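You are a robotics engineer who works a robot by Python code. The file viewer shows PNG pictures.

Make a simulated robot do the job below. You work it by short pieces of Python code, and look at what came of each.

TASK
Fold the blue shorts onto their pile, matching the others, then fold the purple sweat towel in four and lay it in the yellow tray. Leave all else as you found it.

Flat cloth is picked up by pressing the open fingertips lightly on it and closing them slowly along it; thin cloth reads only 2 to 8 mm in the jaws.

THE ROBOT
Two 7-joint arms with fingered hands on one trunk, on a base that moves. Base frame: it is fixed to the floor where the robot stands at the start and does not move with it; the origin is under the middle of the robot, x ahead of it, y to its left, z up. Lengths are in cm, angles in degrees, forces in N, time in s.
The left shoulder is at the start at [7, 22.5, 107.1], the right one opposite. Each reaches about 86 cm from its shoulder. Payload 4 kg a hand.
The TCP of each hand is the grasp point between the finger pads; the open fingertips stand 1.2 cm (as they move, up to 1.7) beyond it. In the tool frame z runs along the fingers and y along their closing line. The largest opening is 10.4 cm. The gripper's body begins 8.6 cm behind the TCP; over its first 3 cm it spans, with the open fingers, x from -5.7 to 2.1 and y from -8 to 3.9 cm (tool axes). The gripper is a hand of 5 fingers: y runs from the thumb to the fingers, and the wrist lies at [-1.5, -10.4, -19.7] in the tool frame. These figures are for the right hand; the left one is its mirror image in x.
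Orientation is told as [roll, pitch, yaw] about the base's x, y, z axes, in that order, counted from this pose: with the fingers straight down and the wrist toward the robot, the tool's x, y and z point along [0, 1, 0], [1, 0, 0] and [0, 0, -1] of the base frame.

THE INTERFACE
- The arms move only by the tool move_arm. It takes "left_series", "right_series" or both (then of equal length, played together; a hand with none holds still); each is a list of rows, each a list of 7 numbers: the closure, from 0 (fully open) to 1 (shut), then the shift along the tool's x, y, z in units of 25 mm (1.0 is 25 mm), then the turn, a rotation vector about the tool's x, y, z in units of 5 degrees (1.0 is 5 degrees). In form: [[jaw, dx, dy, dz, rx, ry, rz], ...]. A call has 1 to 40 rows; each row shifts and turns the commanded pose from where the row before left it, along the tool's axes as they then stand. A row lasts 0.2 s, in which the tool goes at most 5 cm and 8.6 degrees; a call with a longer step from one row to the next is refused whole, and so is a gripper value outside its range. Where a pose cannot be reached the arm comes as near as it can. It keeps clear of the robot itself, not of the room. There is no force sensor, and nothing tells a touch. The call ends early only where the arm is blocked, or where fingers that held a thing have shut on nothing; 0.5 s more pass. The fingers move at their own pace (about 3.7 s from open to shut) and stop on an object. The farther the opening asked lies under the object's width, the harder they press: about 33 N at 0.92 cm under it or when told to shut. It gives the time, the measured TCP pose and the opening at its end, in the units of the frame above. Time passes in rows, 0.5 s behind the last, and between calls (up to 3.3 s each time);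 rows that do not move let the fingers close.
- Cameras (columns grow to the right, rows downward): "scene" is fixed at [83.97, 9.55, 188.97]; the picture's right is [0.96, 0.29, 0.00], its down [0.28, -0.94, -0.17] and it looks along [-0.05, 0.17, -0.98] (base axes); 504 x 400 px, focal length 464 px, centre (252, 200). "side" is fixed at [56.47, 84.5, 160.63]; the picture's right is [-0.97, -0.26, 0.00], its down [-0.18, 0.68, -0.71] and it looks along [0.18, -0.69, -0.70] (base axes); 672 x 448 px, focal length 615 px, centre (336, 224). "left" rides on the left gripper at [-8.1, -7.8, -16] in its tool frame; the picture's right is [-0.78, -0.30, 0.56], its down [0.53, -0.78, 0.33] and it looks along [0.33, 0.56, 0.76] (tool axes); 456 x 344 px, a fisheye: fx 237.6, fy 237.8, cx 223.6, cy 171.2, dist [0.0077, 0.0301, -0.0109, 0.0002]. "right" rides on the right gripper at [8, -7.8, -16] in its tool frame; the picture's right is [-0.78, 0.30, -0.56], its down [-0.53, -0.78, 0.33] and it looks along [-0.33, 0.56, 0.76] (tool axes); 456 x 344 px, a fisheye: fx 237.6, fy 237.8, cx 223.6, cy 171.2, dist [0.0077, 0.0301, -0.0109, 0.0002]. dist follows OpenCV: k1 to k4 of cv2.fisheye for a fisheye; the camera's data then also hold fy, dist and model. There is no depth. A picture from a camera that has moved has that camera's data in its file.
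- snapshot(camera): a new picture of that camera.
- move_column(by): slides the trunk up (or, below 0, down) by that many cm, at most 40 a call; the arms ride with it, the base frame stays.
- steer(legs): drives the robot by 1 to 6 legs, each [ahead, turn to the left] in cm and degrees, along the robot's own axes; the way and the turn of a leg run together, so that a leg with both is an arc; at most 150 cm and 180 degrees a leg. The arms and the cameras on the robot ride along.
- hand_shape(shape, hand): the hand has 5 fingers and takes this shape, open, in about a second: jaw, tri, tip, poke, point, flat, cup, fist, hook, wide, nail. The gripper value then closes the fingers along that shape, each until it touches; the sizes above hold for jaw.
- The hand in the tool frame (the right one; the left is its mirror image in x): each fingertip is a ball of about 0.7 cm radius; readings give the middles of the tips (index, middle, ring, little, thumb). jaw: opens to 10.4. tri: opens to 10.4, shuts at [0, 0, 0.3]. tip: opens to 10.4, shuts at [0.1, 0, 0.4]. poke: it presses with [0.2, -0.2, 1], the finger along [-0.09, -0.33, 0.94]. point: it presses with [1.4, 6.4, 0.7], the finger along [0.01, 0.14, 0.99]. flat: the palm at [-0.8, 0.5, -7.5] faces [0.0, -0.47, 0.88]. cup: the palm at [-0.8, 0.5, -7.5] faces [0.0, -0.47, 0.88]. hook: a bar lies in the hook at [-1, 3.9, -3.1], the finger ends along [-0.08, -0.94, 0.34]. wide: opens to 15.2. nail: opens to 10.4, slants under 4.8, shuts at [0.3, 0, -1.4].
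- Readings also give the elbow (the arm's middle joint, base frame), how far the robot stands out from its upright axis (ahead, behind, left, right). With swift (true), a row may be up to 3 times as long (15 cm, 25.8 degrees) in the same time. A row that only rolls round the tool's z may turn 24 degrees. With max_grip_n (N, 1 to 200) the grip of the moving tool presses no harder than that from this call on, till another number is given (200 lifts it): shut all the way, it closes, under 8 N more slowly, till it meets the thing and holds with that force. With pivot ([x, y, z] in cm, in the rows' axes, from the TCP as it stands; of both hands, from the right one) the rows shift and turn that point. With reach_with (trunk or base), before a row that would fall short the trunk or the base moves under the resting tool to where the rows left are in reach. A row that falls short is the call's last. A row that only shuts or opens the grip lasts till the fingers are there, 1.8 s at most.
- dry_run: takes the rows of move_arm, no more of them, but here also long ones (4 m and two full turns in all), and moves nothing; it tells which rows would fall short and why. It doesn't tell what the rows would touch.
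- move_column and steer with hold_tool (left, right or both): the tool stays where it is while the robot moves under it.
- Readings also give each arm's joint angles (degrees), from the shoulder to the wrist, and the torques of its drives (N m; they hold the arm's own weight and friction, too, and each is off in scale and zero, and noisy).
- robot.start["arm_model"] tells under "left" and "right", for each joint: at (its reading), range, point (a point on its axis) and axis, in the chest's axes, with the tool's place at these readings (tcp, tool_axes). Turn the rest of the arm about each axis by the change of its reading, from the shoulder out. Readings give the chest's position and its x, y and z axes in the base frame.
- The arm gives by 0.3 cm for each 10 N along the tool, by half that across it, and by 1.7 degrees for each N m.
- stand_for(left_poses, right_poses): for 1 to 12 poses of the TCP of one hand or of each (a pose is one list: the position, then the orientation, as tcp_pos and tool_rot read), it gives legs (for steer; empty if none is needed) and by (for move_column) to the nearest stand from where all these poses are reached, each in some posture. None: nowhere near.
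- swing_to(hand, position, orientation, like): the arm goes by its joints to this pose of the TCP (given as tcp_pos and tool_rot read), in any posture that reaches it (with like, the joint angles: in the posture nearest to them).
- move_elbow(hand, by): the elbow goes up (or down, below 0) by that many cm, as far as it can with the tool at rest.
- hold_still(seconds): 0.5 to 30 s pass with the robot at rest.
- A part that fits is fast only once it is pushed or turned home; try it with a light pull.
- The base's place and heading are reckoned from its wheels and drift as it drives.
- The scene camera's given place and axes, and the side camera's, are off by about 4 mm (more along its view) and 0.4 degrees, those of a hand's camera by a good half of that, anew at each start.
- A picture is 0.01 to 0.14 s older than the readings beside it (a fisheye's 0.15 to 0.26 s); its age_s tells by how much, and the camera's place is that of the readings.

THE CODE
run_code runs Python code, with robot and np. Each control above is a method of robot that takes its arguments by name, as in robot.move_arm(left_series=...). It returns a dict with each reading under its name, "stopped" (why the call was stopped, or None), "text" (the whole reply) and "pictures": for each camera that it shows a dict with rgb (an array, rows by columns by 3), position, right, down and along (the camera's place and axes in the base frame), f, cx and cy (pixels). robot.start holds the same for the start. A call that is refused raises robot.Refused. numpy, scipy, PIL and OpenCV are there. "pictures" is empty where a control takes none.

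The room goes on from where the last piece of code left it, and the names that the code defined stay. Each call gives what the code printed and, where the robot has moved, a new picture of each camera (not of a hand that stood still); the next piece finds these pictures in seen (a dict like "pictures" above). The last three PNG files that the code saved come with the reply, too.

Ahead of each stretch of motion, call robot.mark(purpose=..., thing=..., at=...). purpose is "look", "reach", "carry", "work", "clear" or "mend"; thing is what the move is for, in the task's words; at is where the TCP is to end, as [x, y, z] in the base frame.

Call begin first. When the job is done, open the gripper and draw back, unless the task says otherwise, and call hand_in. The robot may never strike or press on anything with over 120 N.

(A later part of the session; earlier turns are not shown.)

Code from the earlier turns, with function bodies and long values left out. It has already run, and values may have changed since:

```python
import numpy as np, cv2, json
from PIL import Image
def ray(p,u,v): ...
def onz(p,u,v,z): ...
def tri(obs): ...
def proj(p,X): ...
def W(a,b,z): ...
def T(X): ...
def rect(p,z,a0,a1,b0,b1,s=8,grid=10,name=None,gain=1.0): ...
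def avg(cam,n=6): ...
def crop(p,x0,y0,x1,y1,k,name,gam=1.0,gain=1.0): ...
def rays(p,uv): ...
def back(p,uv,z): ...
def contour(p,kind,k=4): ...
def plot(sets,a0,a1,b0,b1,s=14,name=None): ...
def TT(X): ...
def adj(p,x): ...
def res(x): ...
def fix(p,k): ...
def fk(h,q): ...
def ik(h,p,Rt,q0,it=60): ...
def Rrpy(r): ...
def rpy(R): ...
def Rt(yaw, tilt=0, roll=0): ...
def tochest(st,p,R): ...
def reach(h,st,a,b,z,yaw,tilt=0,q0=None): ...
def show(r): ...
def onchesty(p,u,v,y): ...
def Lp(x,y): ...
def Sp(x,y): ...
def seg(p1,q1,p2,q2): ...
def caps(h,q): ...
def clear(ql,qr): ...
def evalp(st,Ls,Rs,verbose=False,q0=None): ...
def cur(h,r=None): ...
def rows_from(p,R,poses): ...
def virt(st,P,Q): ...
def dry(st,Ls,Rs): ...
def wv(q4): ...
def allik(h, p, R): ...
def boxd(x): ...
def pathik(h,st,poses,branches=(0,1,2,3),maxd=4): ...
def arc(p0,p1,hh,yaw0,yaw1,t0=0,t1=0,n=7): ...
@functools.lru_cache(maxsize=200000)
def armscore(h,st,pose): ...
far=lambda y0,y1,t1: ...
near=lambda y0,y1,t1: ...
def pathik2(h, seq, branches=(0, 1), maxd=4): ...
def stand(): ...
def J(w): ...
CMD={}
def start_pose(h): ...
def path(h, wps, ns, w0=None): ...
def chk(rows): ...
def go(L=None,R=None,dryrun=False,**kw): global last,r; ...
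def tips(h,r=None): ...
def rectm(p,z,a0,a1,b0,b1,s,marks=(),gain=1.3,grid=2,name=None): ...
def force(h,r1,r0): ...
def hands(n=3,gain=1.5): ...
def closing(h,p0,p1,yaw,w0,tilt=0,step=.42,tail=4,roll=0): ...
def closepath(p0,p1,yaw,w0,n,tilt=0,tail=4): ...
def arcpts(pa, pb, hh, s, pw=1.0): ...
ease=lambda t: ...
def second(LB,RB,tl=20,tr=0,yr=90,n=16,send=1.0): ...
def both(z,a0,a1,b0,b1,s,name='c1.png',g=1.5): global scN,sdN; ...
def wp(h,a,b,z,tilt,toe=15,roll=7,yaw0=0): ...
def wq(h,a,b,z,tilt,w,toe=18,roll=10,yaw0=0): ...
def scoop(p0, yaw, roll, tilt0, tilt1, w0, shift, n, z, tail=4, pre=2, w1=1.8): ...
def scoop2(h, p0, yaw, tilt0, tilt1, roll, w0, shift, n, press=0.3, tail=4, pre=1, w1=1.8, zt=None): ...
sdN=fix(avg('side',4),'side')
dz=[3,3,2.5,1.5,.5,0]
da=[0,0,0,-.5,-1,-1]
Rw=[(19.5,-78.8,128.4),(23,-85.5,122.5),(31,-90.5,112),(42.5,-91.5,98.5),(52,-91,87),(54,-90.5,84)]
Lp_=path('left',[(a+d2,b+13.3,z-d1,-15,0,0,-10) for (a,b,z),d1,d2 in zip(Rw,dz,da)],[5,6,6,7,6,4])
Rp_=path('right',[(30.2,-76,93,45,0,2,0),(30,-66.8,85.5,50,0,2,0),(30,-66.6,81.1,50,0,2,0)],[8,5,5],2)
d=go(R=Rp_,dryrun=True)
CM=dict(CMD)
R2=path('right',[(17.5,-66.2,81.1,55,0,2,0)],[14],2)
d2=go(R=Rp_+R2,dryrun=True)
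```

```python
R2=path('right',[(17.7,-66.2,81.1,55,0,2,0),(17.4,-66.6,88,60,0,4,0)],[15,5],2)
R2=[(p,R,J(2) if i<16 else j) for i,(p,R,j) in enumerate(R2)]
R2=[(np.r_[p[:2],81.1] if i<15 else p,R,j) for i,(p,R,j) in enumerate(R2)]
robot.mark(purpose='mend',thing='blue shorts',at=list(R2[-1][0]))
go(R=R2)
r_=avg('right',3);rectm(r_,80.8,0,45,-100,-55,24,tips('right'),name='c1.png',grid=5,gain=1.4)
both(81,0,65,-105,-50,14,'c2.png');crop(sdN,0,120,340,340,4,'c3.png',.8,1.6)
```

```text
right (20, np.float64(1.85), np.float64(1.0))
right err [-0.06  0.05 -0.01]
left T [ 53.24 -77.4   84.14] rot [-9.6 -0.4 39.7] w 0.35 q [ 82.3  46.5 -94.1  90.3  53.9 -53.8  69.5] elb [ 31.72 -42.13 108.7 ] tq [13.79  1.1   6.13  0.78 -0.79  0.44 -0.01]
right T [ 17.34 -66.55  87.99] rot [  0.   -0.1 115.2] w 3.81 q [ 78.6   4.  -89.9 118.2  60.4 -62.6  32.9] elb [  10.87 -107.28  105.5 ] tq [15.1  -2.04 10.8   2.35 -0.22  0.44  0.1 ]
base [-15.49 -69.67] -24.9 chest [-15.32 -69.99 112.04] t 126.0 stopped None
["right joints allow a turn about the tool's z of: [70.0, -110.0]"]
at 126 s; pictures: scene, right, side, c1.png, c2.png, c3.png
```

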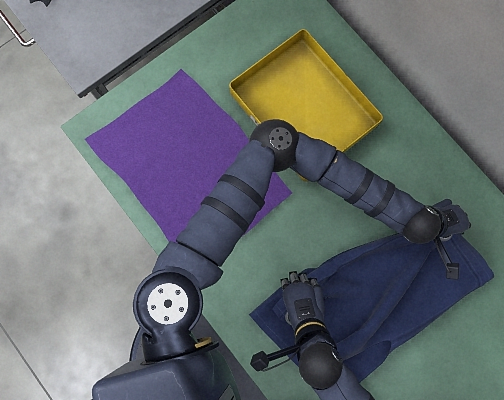

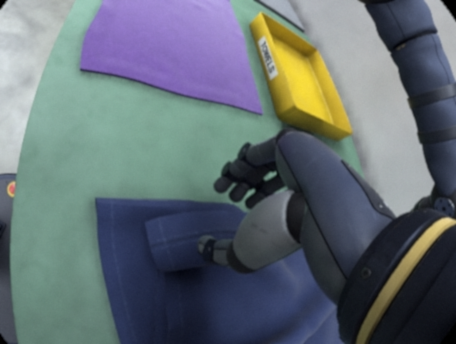

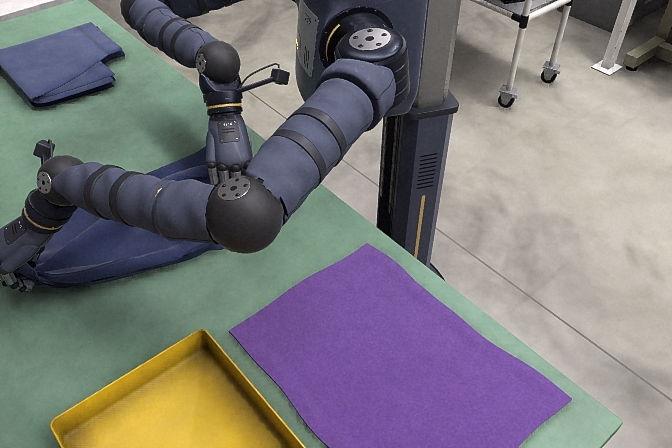

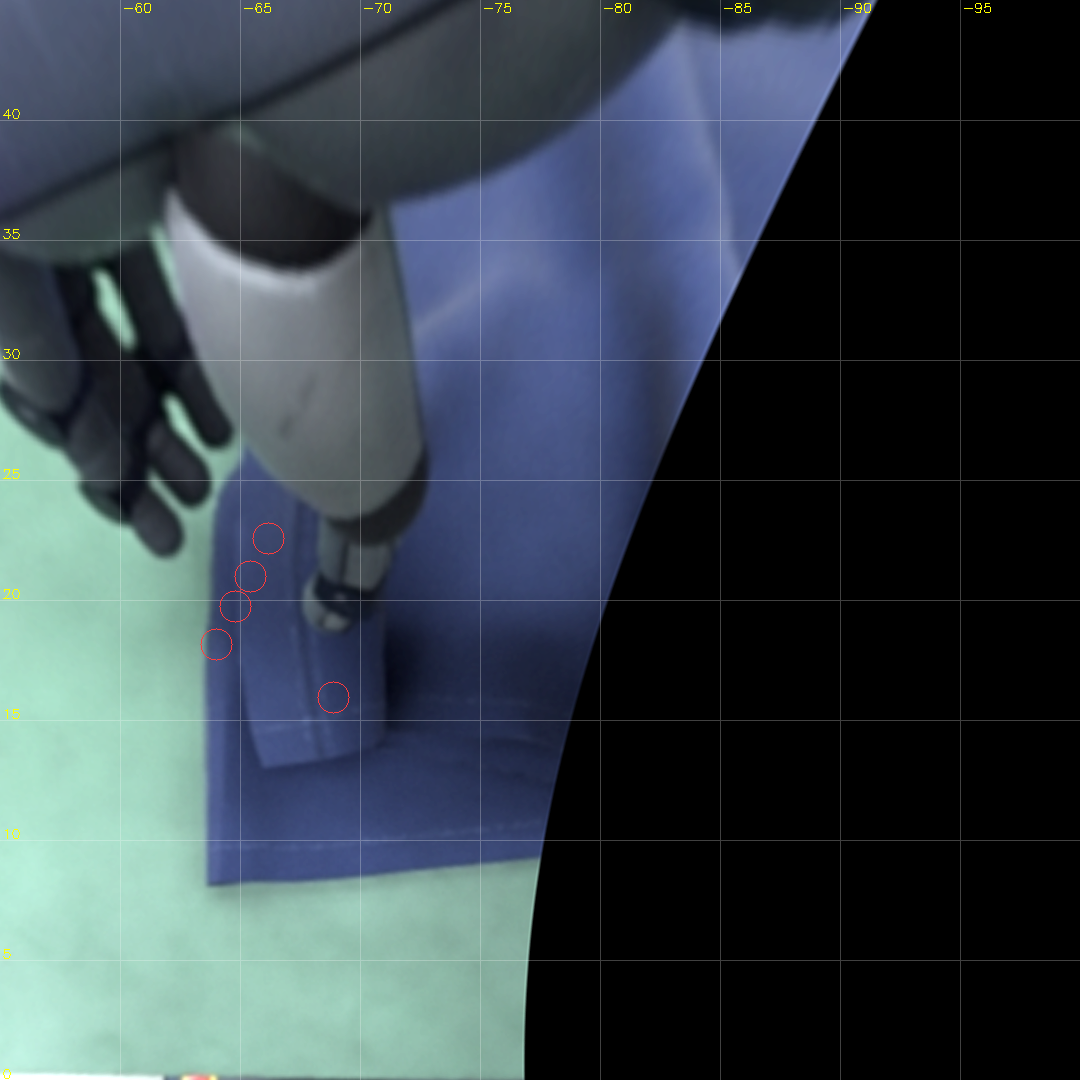

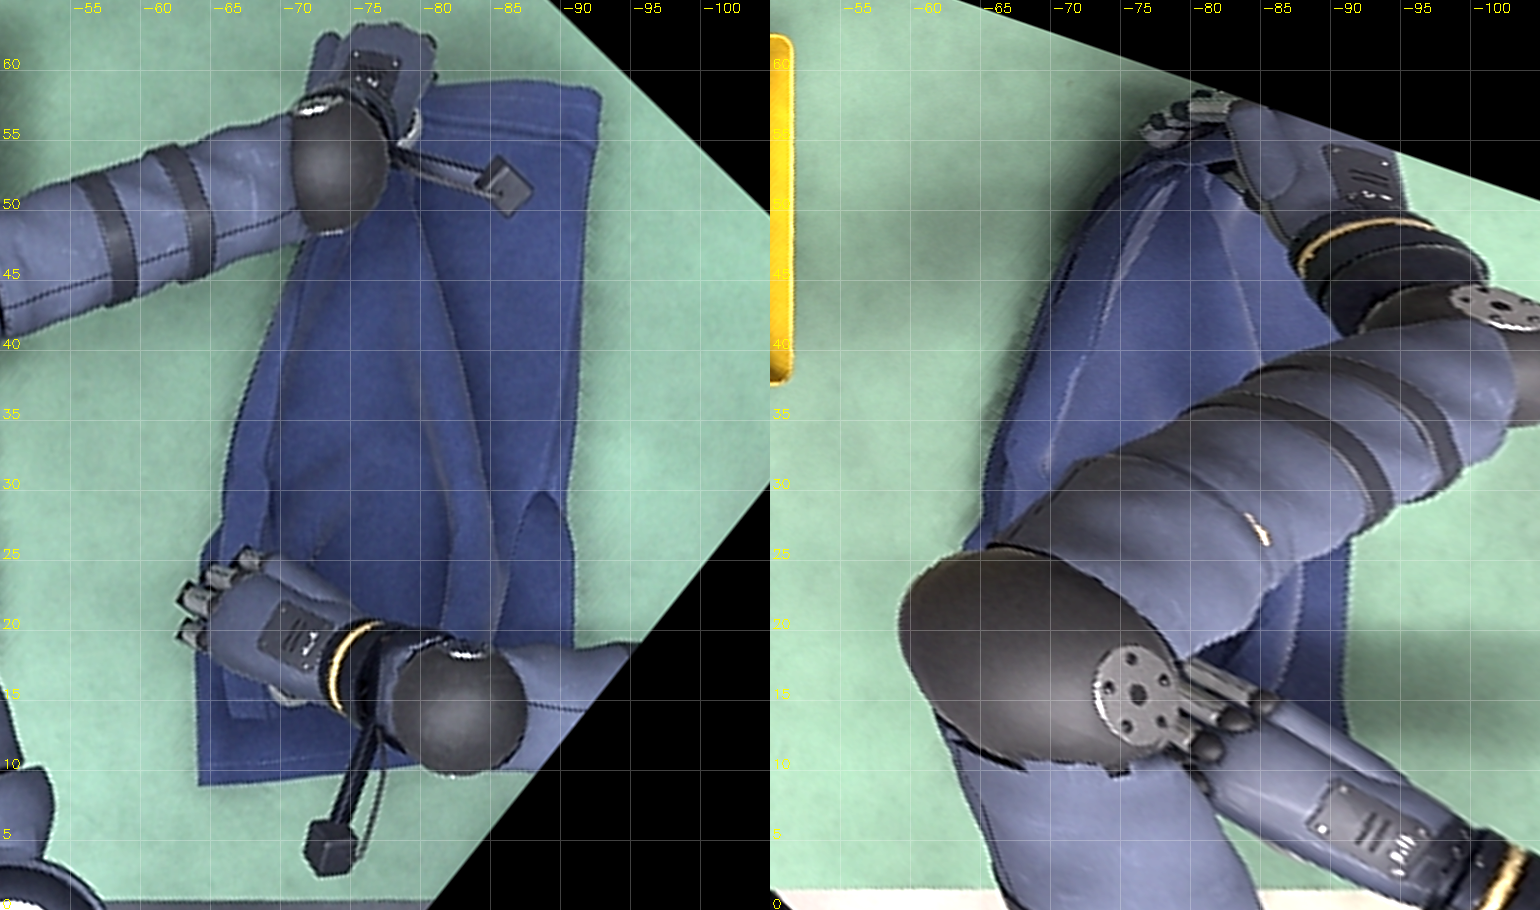

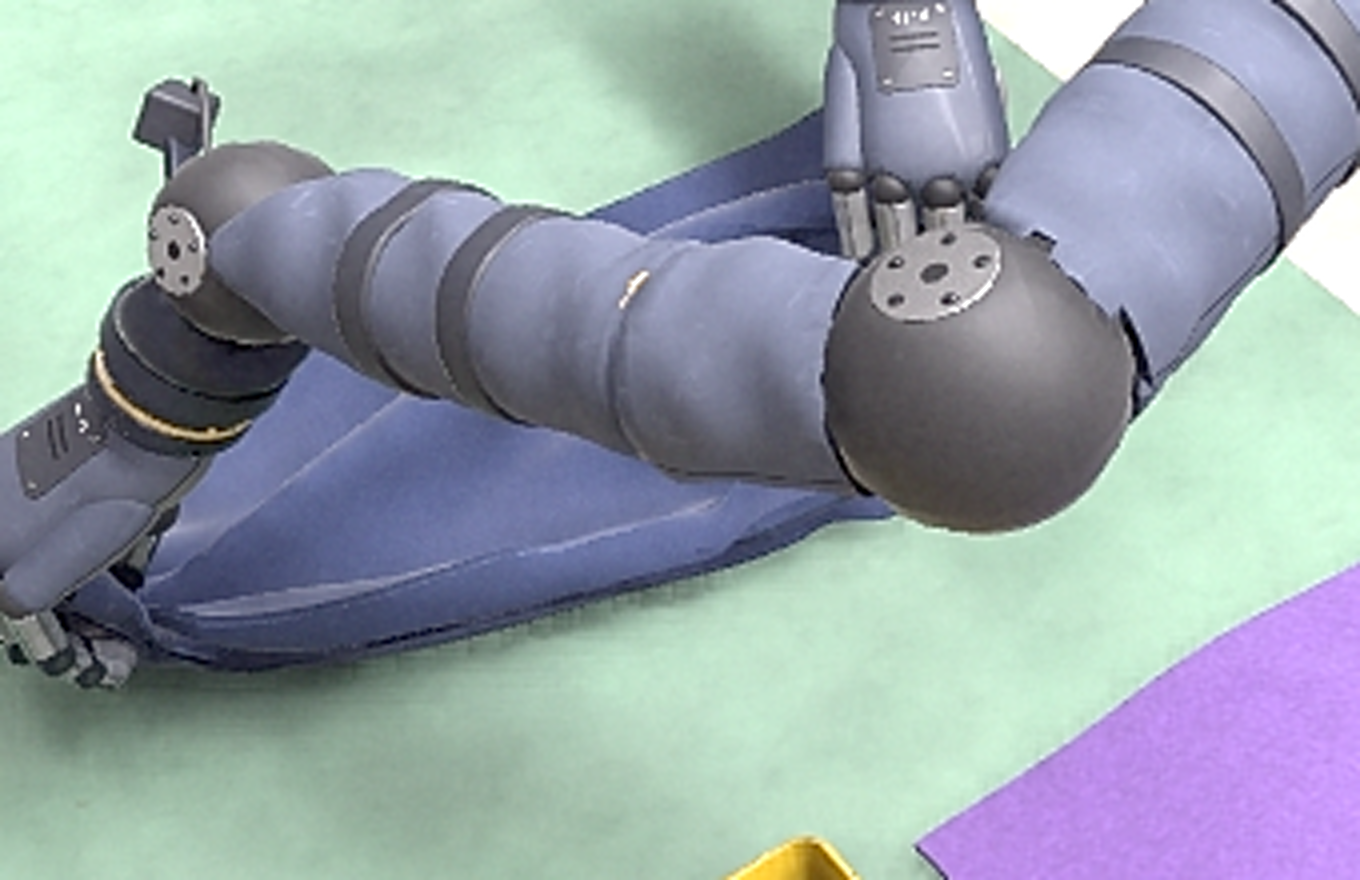

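```python
Lp_=[(W(53.2+.45*k,-77.4+.15*k,84.1+.1*k),Rt(-15.5,0,-9.6),J(5.5)) for k in range(1,7)]
CMD['left']=Lp_[-1][:2]
Lp_+=path('left',[(56,-76.3,89.5,-25,0,6,-6),(53.5,-76,91.5,-80,0,6,0)],[4,8],5.5);CMD.pop('left')
Rp_=path('right',[(16,-68.1,87,88,0,7,0)],[8],4);Rp_+=[Rp_[-1]]*10
d=go(L=Lp_,R=Rp_,dryrun=True)
if 'every row' in d['text']:
    robot.mark(purpose='mend',thing='blue shorts',at=list(Lp_[-1][0]))
    go(L=Lp_,R=Rp_)
    l=avg('left',3);r_=avg('right',3)
    Image.fromarray(np.hstack([rectm(l,82,38,64,-94,-64,26,tips('left'),grid=2,gain=1.7),rectm(r_,82,4,30,-84,-54,26,tips('right'),grid=2,gain=1.5)])).save('c1.png')
    both(81,0,65,-105,-50,14,'c2.png');crop(sdN,0,180,200,340,7,'c3.png',.8,1.6)
```

```text
left (18, np.float64(1.52), np.float64(6.91))
right (18, np.float64(0.29), np.float64(3.5))
every row is in reach
left (18, np.float64(1.52), np.float64(6.91))
right (18, np.float64(0.29), np.float64(3.5))
left err [-0.08 -0.04 -0.02]
right err [-0.04  0.09 -0.02]
left T [ 53.42 -76.04  91.48] rot [  0.   -0.2 -25. ] w 5.94 q [ 84.4  45.6 -82.2  72.  105.  -60.3 -34.3] elb [ 31.98 -42.68 110.1 ] tq [14.56  1.12  5.86  0.62  0.6   0.43  0.06]
right T [ 15.96 -68.01  86.98] rot [  0.1  -0.2 142.9] w 7.08 q [ 79.    7.  -90.9 112.7  84.3 -55.3  -8.6] elb [  10.1 -108.8  105.9] tq [15.56 -1.   11.5   1.87  0.41  0.61  0.01]
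base [-15.49 -69.67] -24.9 chest [-15.32 -70.02 112.2 ] t 130.1 stopped None
["left joints allow a turn about the tool's z of: [50.0, -180.0]", "right joints allow a turn about the tool's z of: [90.0, -100.0]"]
at 130 s; pictures: scene, right, left, side, c1.png, c2.png, c3.png
```

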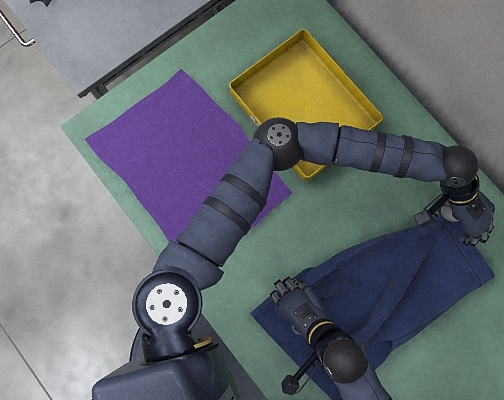

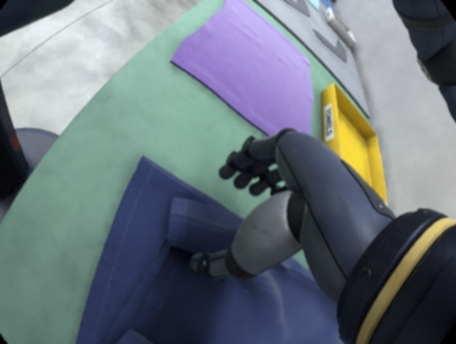

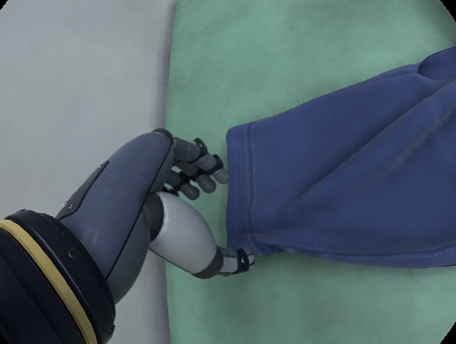

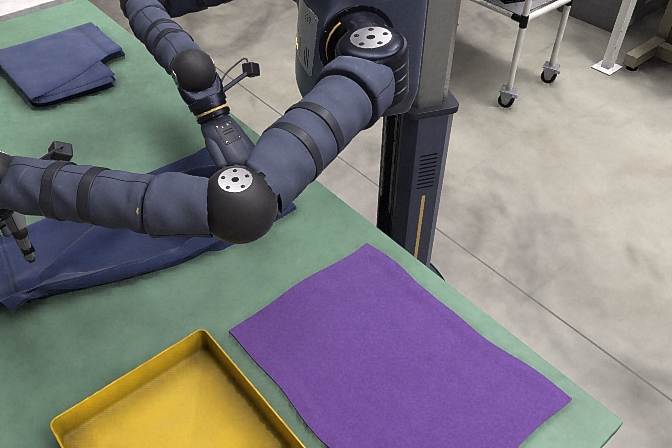

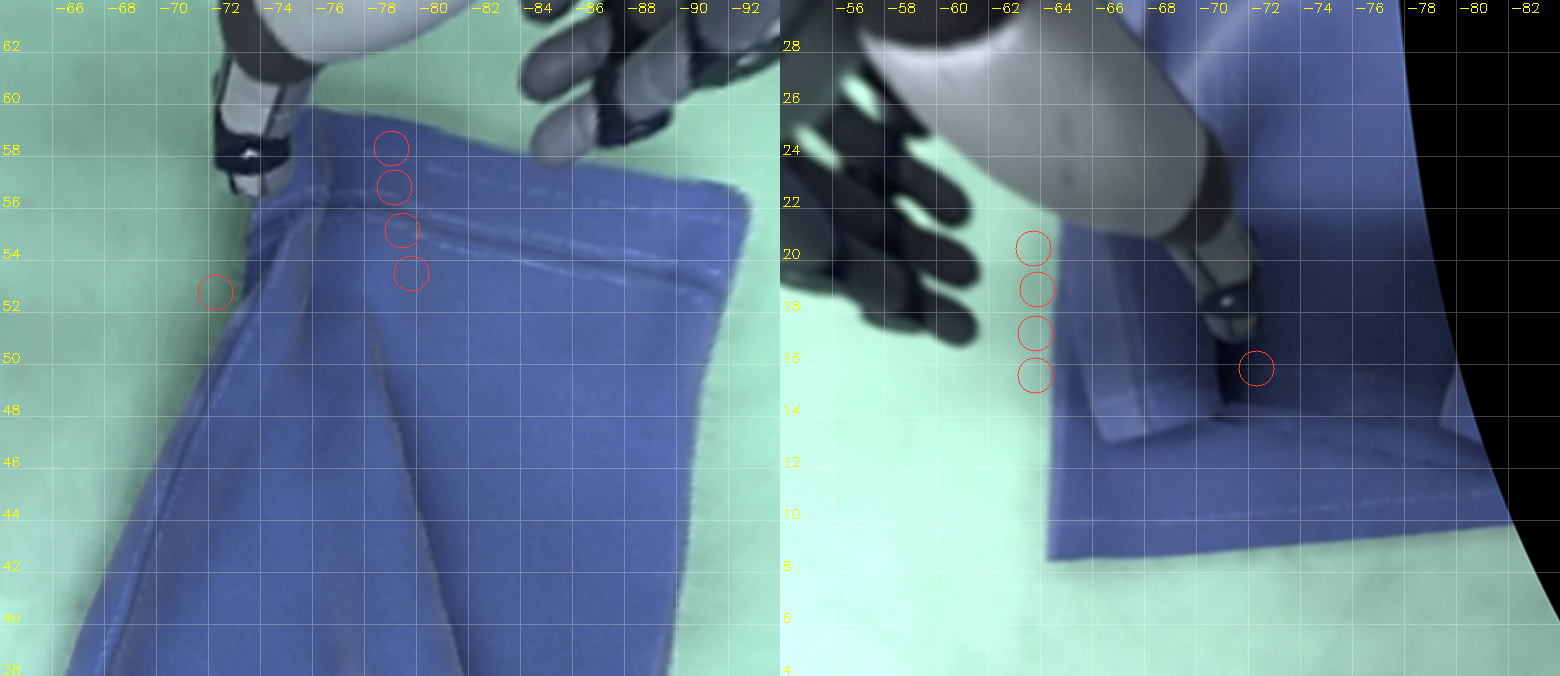

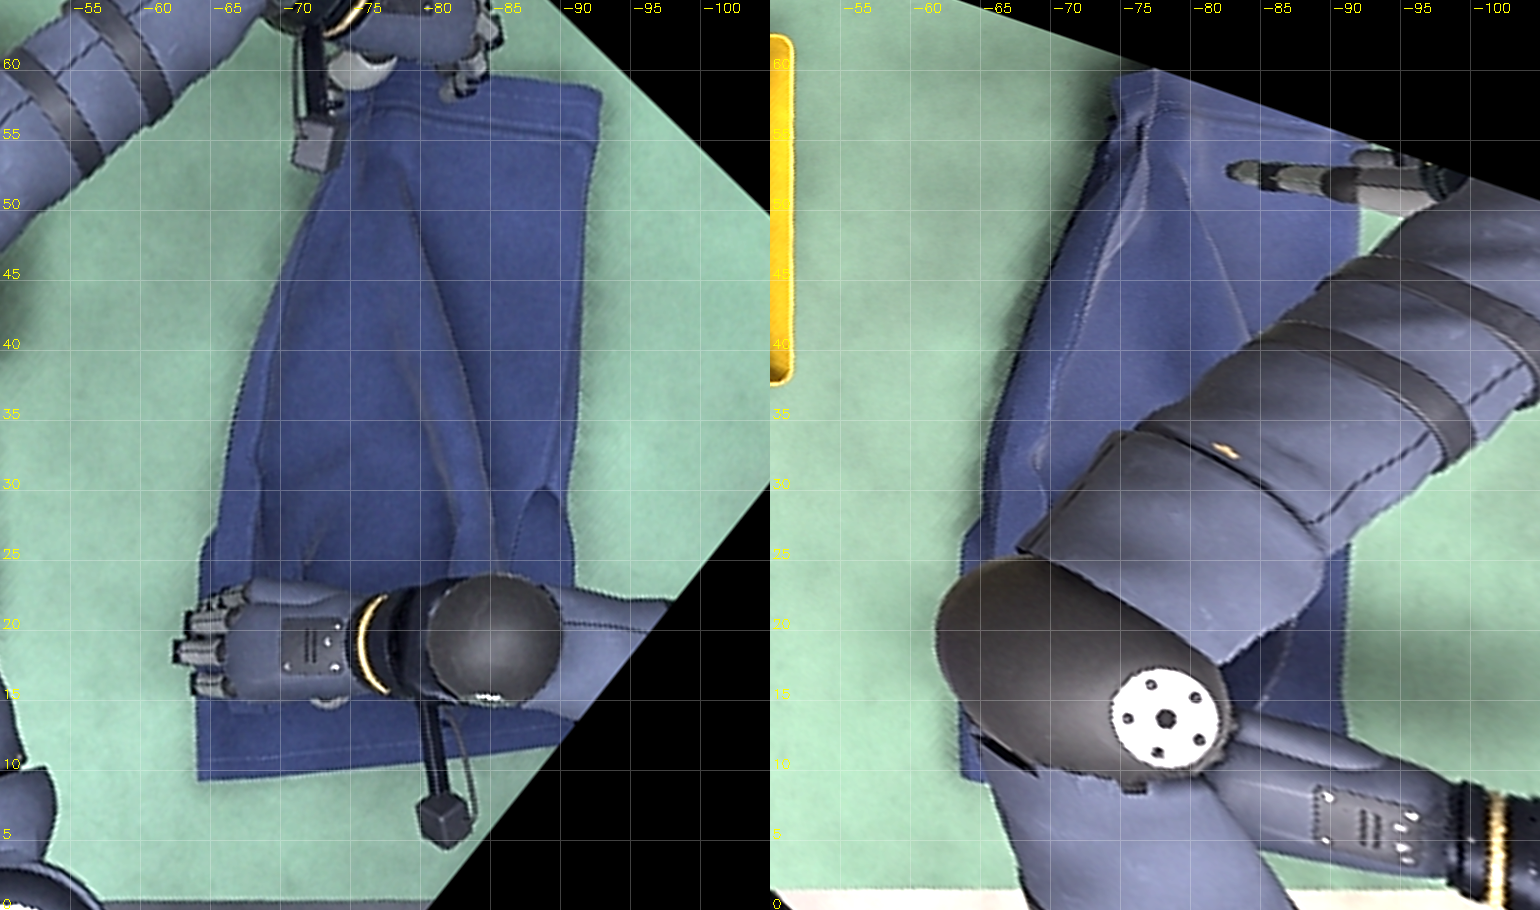

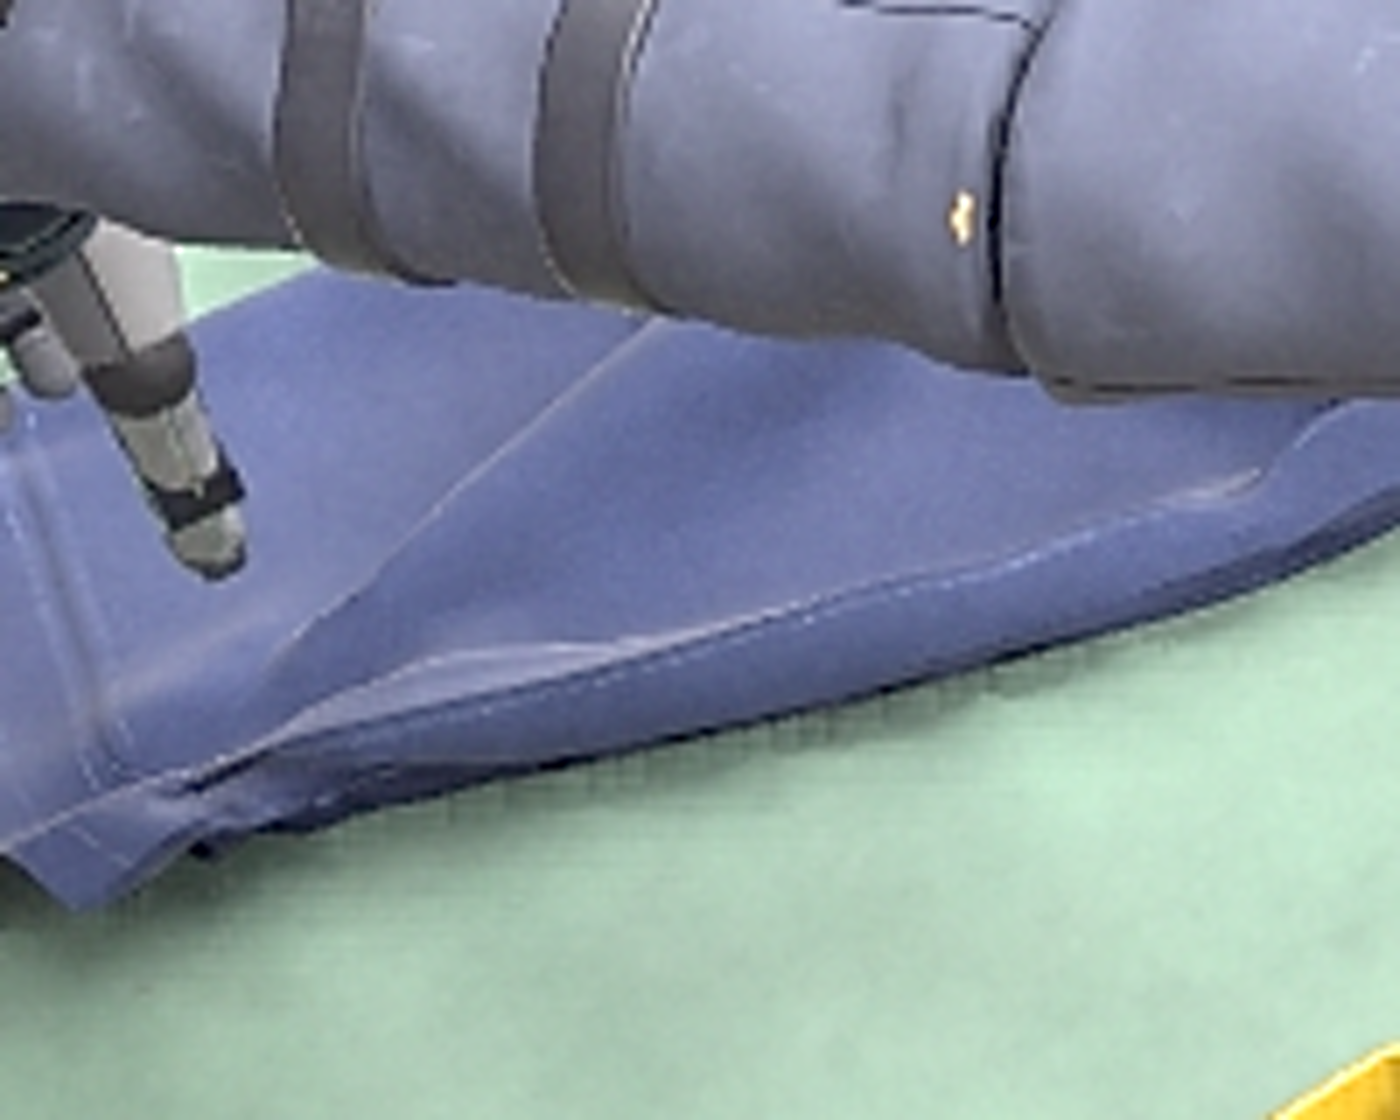

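```python
Lp_=path('left',[(56.6,-75.5,86,-92,0,5.6,0),(56.8,-75.5,82.1,-92,0,5.6,0)],[5,4],6)
Rp_=path('right',[(16.0,-68.3,85,92,0,4.5,0),(16.0,-68.3,81.85,92,0,4.5,0)],[5,4],4.5)
d=go(L=Lp_,R=Rp_,dryrun=True)
if 'every row' in d['text']:
    robot.mark(purpose='mend',thing='blue shorts',at=list(Lp_[-1][0]))
    go(L=Lp_,R=Rp_);print(tips('left')-[0,0,.7],tips('right')-[0,0,.7])
    l,r_=hands()
```

```text
left (9, np.float64(1.48), np.float64(2.4))
right (9, np.float64(0.93), np.float64(0.8))
every row is in reach
left (9, np.float64(1.48), np.float64(2.4))
right (9, np.float64(0.93), np.float64(0.8))
left err [-0.06 -0.02 -0.01]
right err [-0.04  0.06  0.01]
left T [ 56.74 -75.52  82.09] rot [  0.1  -0.1 -36.6] w 5.68 q [ 74.7  34.7 -76.8  46.9 110.9 -65.4 -64.5] elb [ 32.59 -48.47 105.2 ] tq [15.14  1.14  4.41  1.12  0.79  0.2  -0.06]
right T [ 15.96 -68.24  81.86] rot [  0.1  -0.1 147.2] w 4.47 q [ 73.7   7.  -94.8 108.7  83.4 -53.1 -18.1] elb [   9.43 -108.53  102.8 ] tq [15.32 -2.62 10.73  2.7   0.33  0.57  0.13]
base [-15.49 -69.67] -24.9 chest [-15.32 -70.   112.2 ] t 132.4 stopped None
["left joints allow a turn about the tool's z of: [20.0, -170.0]", "right joints allow a turn about the tool's z of: [90.0, -90.0]"]
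[[ 56.01 -78.97  80.95]
 [ 57.75 -79.05  81.01]
 [ 59.45 -79.22  81.39]
 [ 60.91 -79.44  82.69]
 [ 56.81 -71.94  81.08]] [[ 15.24 -65.38  80.79]
 [ 16.96 -65.35  80.79]
 [ 18.62 -65.05  81.18]
 [ 20.03 -64.91  82.43]
 [ 16.07 -71.35  80.95]]
at 132 s; pictures: scene, right, left, side, hands.png
```

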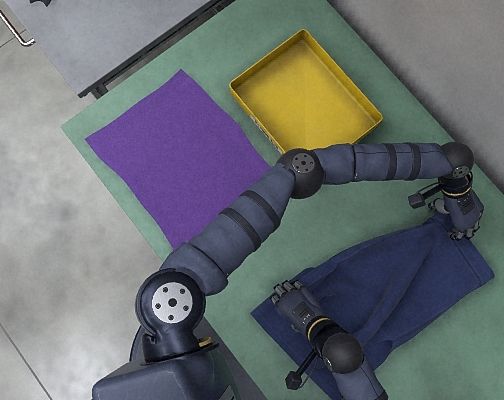

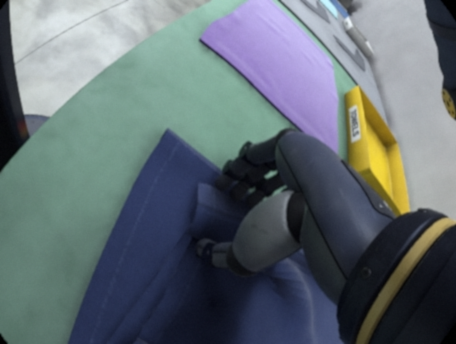

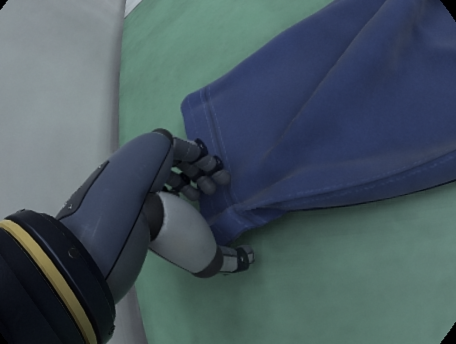

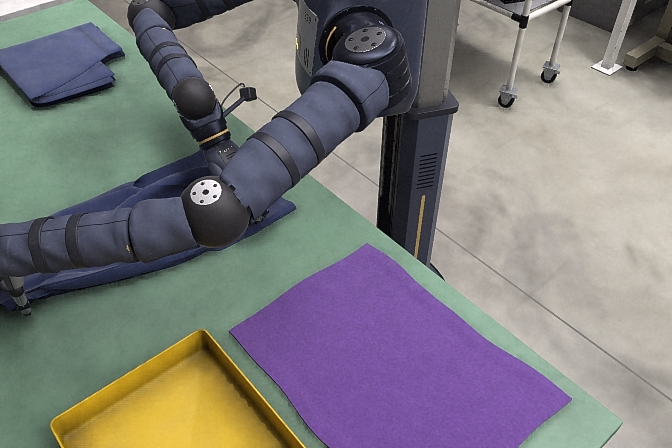

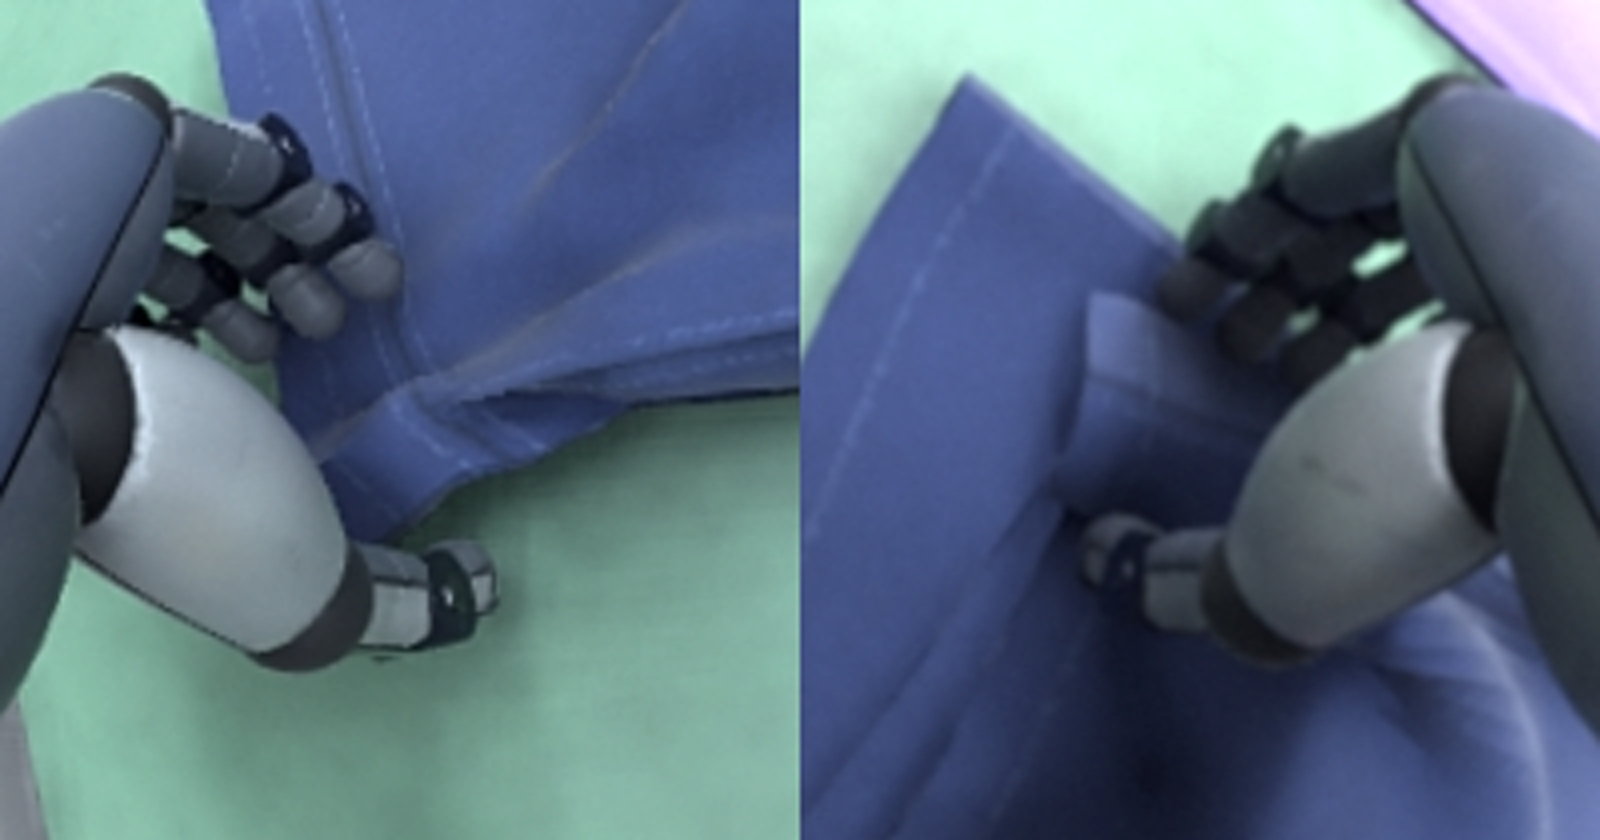

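```python
Lp_=closepath((56.8,-75.5,82.1),(56.8,-76.0,81.9),-92,5.6,8);Rp_=closepath((16,-68.3,81.85),(16,-68.3,81.8),92,4.5,7)
Rp_=[Rp_[0][:2]+(J(4.5),)]+Rp_
robot.mark(purpose='mend',thing='blue shorts',at=list(Lp_[-1][0]))
go(L=Lp_,R=Rp_)
l,r_=hands()
```

```text
left (12, np.float64(0.05), np.float64(0.0))
right (12, np.float64(0.01), np.float64(0.0))
left err [-0.05 -0.09 -0.1 ]
right err [-0.05  0.09  0.06]
left T [ 56.75 -76.09  81.8 ] rot [  0.   -0.1 -36.7] w 0.66 q [ 75.1  33.7 -78.4  45.8 112.2 -64.8 -65. ] elb [ 32.63 -49.05 105.3 ] tq [14.88  1.33  4.11  1.57  0.72  0.27 -0.02]
right T [ 15.95 -68.21  81.86] rot [  0.1  -0.2 147.3] w 0.57 q [ 73.7   7.  -94.8 108.7  83.4 -53.1 -18.2] elb [   9.43 -108.53  102.8 ] tq [15.43 -1.85  9.34  2.64  0.31  0.47 -0.05]
base [-15.49 -69.67] -24.9 chest [-15.33 -70.   112.19] t 137.7 stopped None
["left joints allow a turn about the tool's z of: [20.0, -170.0]", "right joints allow a turn about the tool's z of: [90.0, -90.0]"]
at 138 s; pictures: scene, right, left, side, hands.png
```

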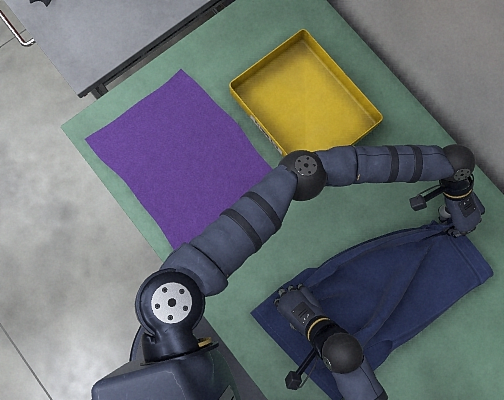

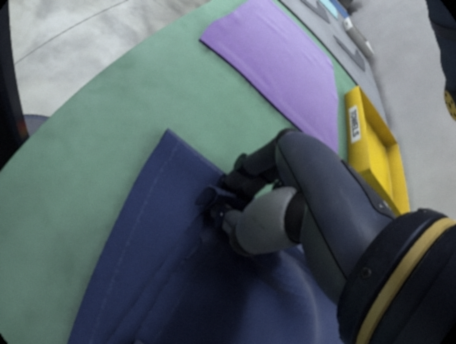

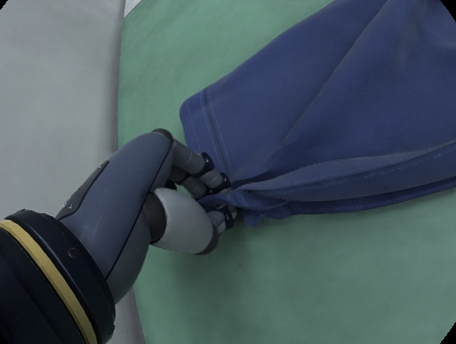

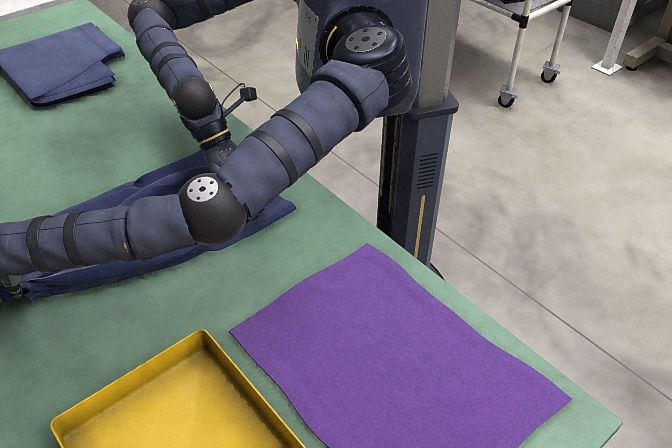

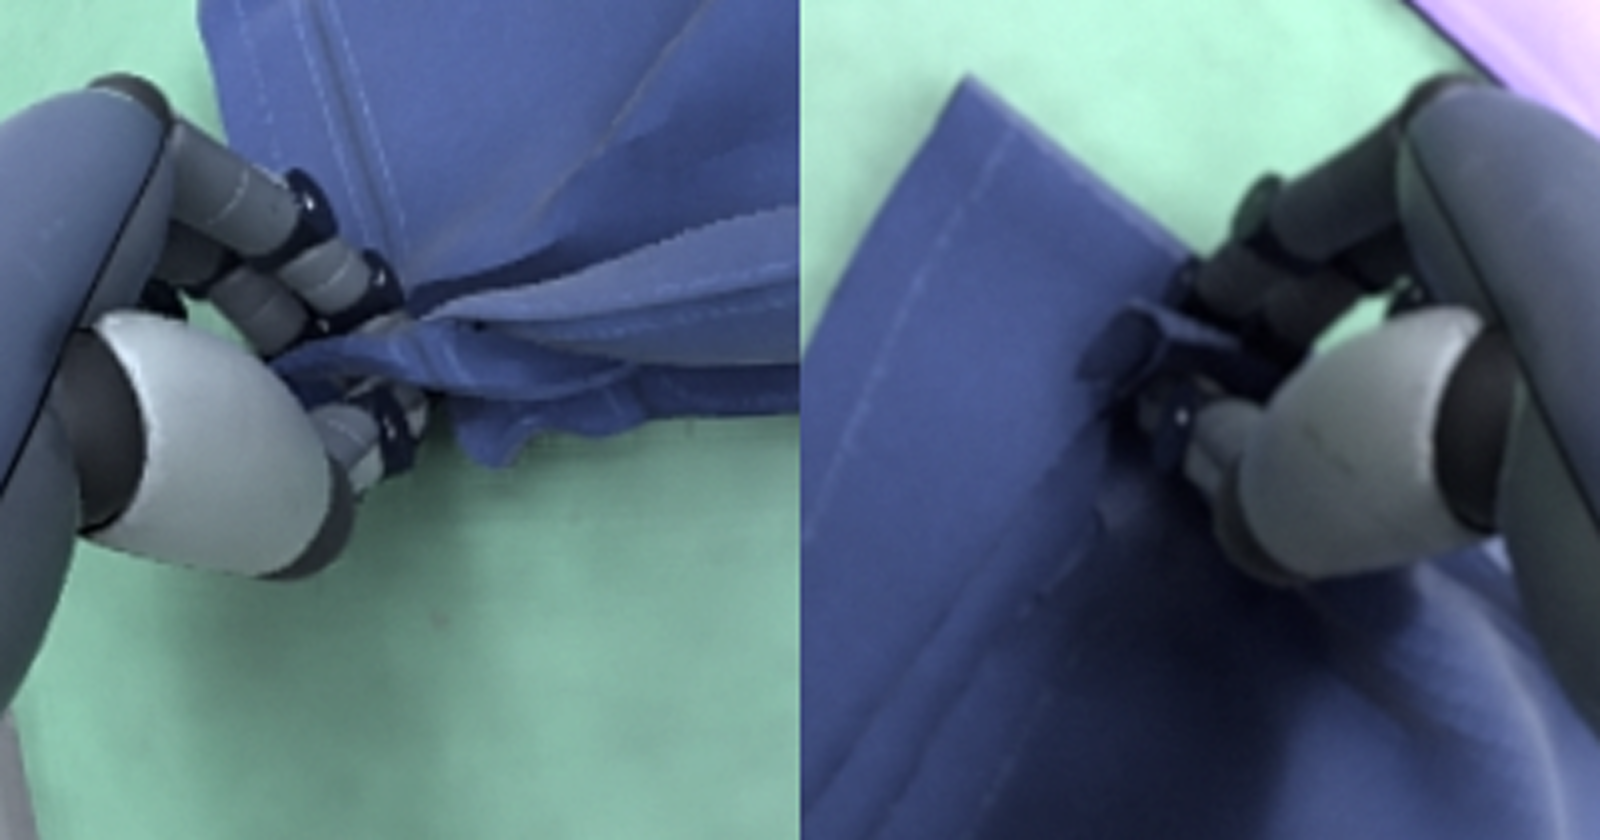

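```python
def half(p0,p1,hh,s):  # quarter ellipse from p0 (low) to p1 (top)
    p0=np.array(p0,float);p1=np.array(p1,float);c=np.cos(np.pi/2*s);sn=np.sin(np.pi/2*s);k=1/(c**1.6+sn**1.6)**(1/1.6)
    return np.array([p0[0]+(p1[0]-p0[0])*s,p1[1]+(p0[1]-p1[1])*c*k,p0[2]+(p1[2]-p0[2])*sn*k])
ss=[0.35*t+0.65*ease(t) for t in np.linspace(0,1,15)[1:]]
Lp_=[(W(*half((56.8,-76,81.9),(54.3,-92.5,97.3),0,s)),Rt(-92+2*s,0),1.) for s in ss]
Rp_=[(W(*half((16,-68.3,81.8),(12.6,-92.5,106),0,s)),Rt(92-2*s,0),1.) for s in ss]
d=go(L=Lp_,R=Rp_,dryrun=True)
if 'every row' in d['text']:
    robot.mark(purpose='mend',thing='blue shorts',at=list(Rp_[-1][0]))
    go(L=Lp_,R=Rp_)
    l=avg('left',3);r_=avg('right',3);crop(l,130,0,456,344,3,'c3.png',.8,1.8)
    both(81,0,65,-105,-50,14,'c2.png');crop(sdN,0,20,340,340,4,'c1.png',.8,1.6)
```

```text
left (14, np.float64(2.19), np.float64(0.19))
right (14, np.float64(3.3), np.float64(0.19))
every row is in reach
left (14, np.float64(2.19), np.float64(0.19))
right (14, np.float64(3.3), np.float64(0.19))
left err [-0.05 -0.05 -0.14]
right err [-0.06  0.02 -0.01]
left T [ 54.25 -92.55  97.16] rot [ -0.1  -0.1 -35.1] w 0.64 q [ 91.3  10.9 -78.6  29.7 108.2 -71.8 -49.9] elb [ 32.03 -62.38 113.5 ] tq [17.89  0.51  3.21  1.35  0.67  0.52 -0.01]
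right T [ 12.54 -92.48 105.99] rot [  0.3   0.  145.2] w 0.4 q [ 89.3  44.6 -63.  118.  125.3 -83.8 -35.4] elb [  -5.15 -123.65  113.  ] tq [15.92 -0.39  9.04 -0.72  0.7   0.53  0.08]
base [-15.49 -69.67] -24.9 chest [-15.3  -70.   112.37] t 141.2 stopped None
["left joints allow a turn about the tool's z of: [0.0, -130.0]", "right joints allow a turn about the tool's z of: [240.0, -150.0]"]
at 143 s; pictures: scene, right, left, side, c3.png, c2.png, c1.png
```

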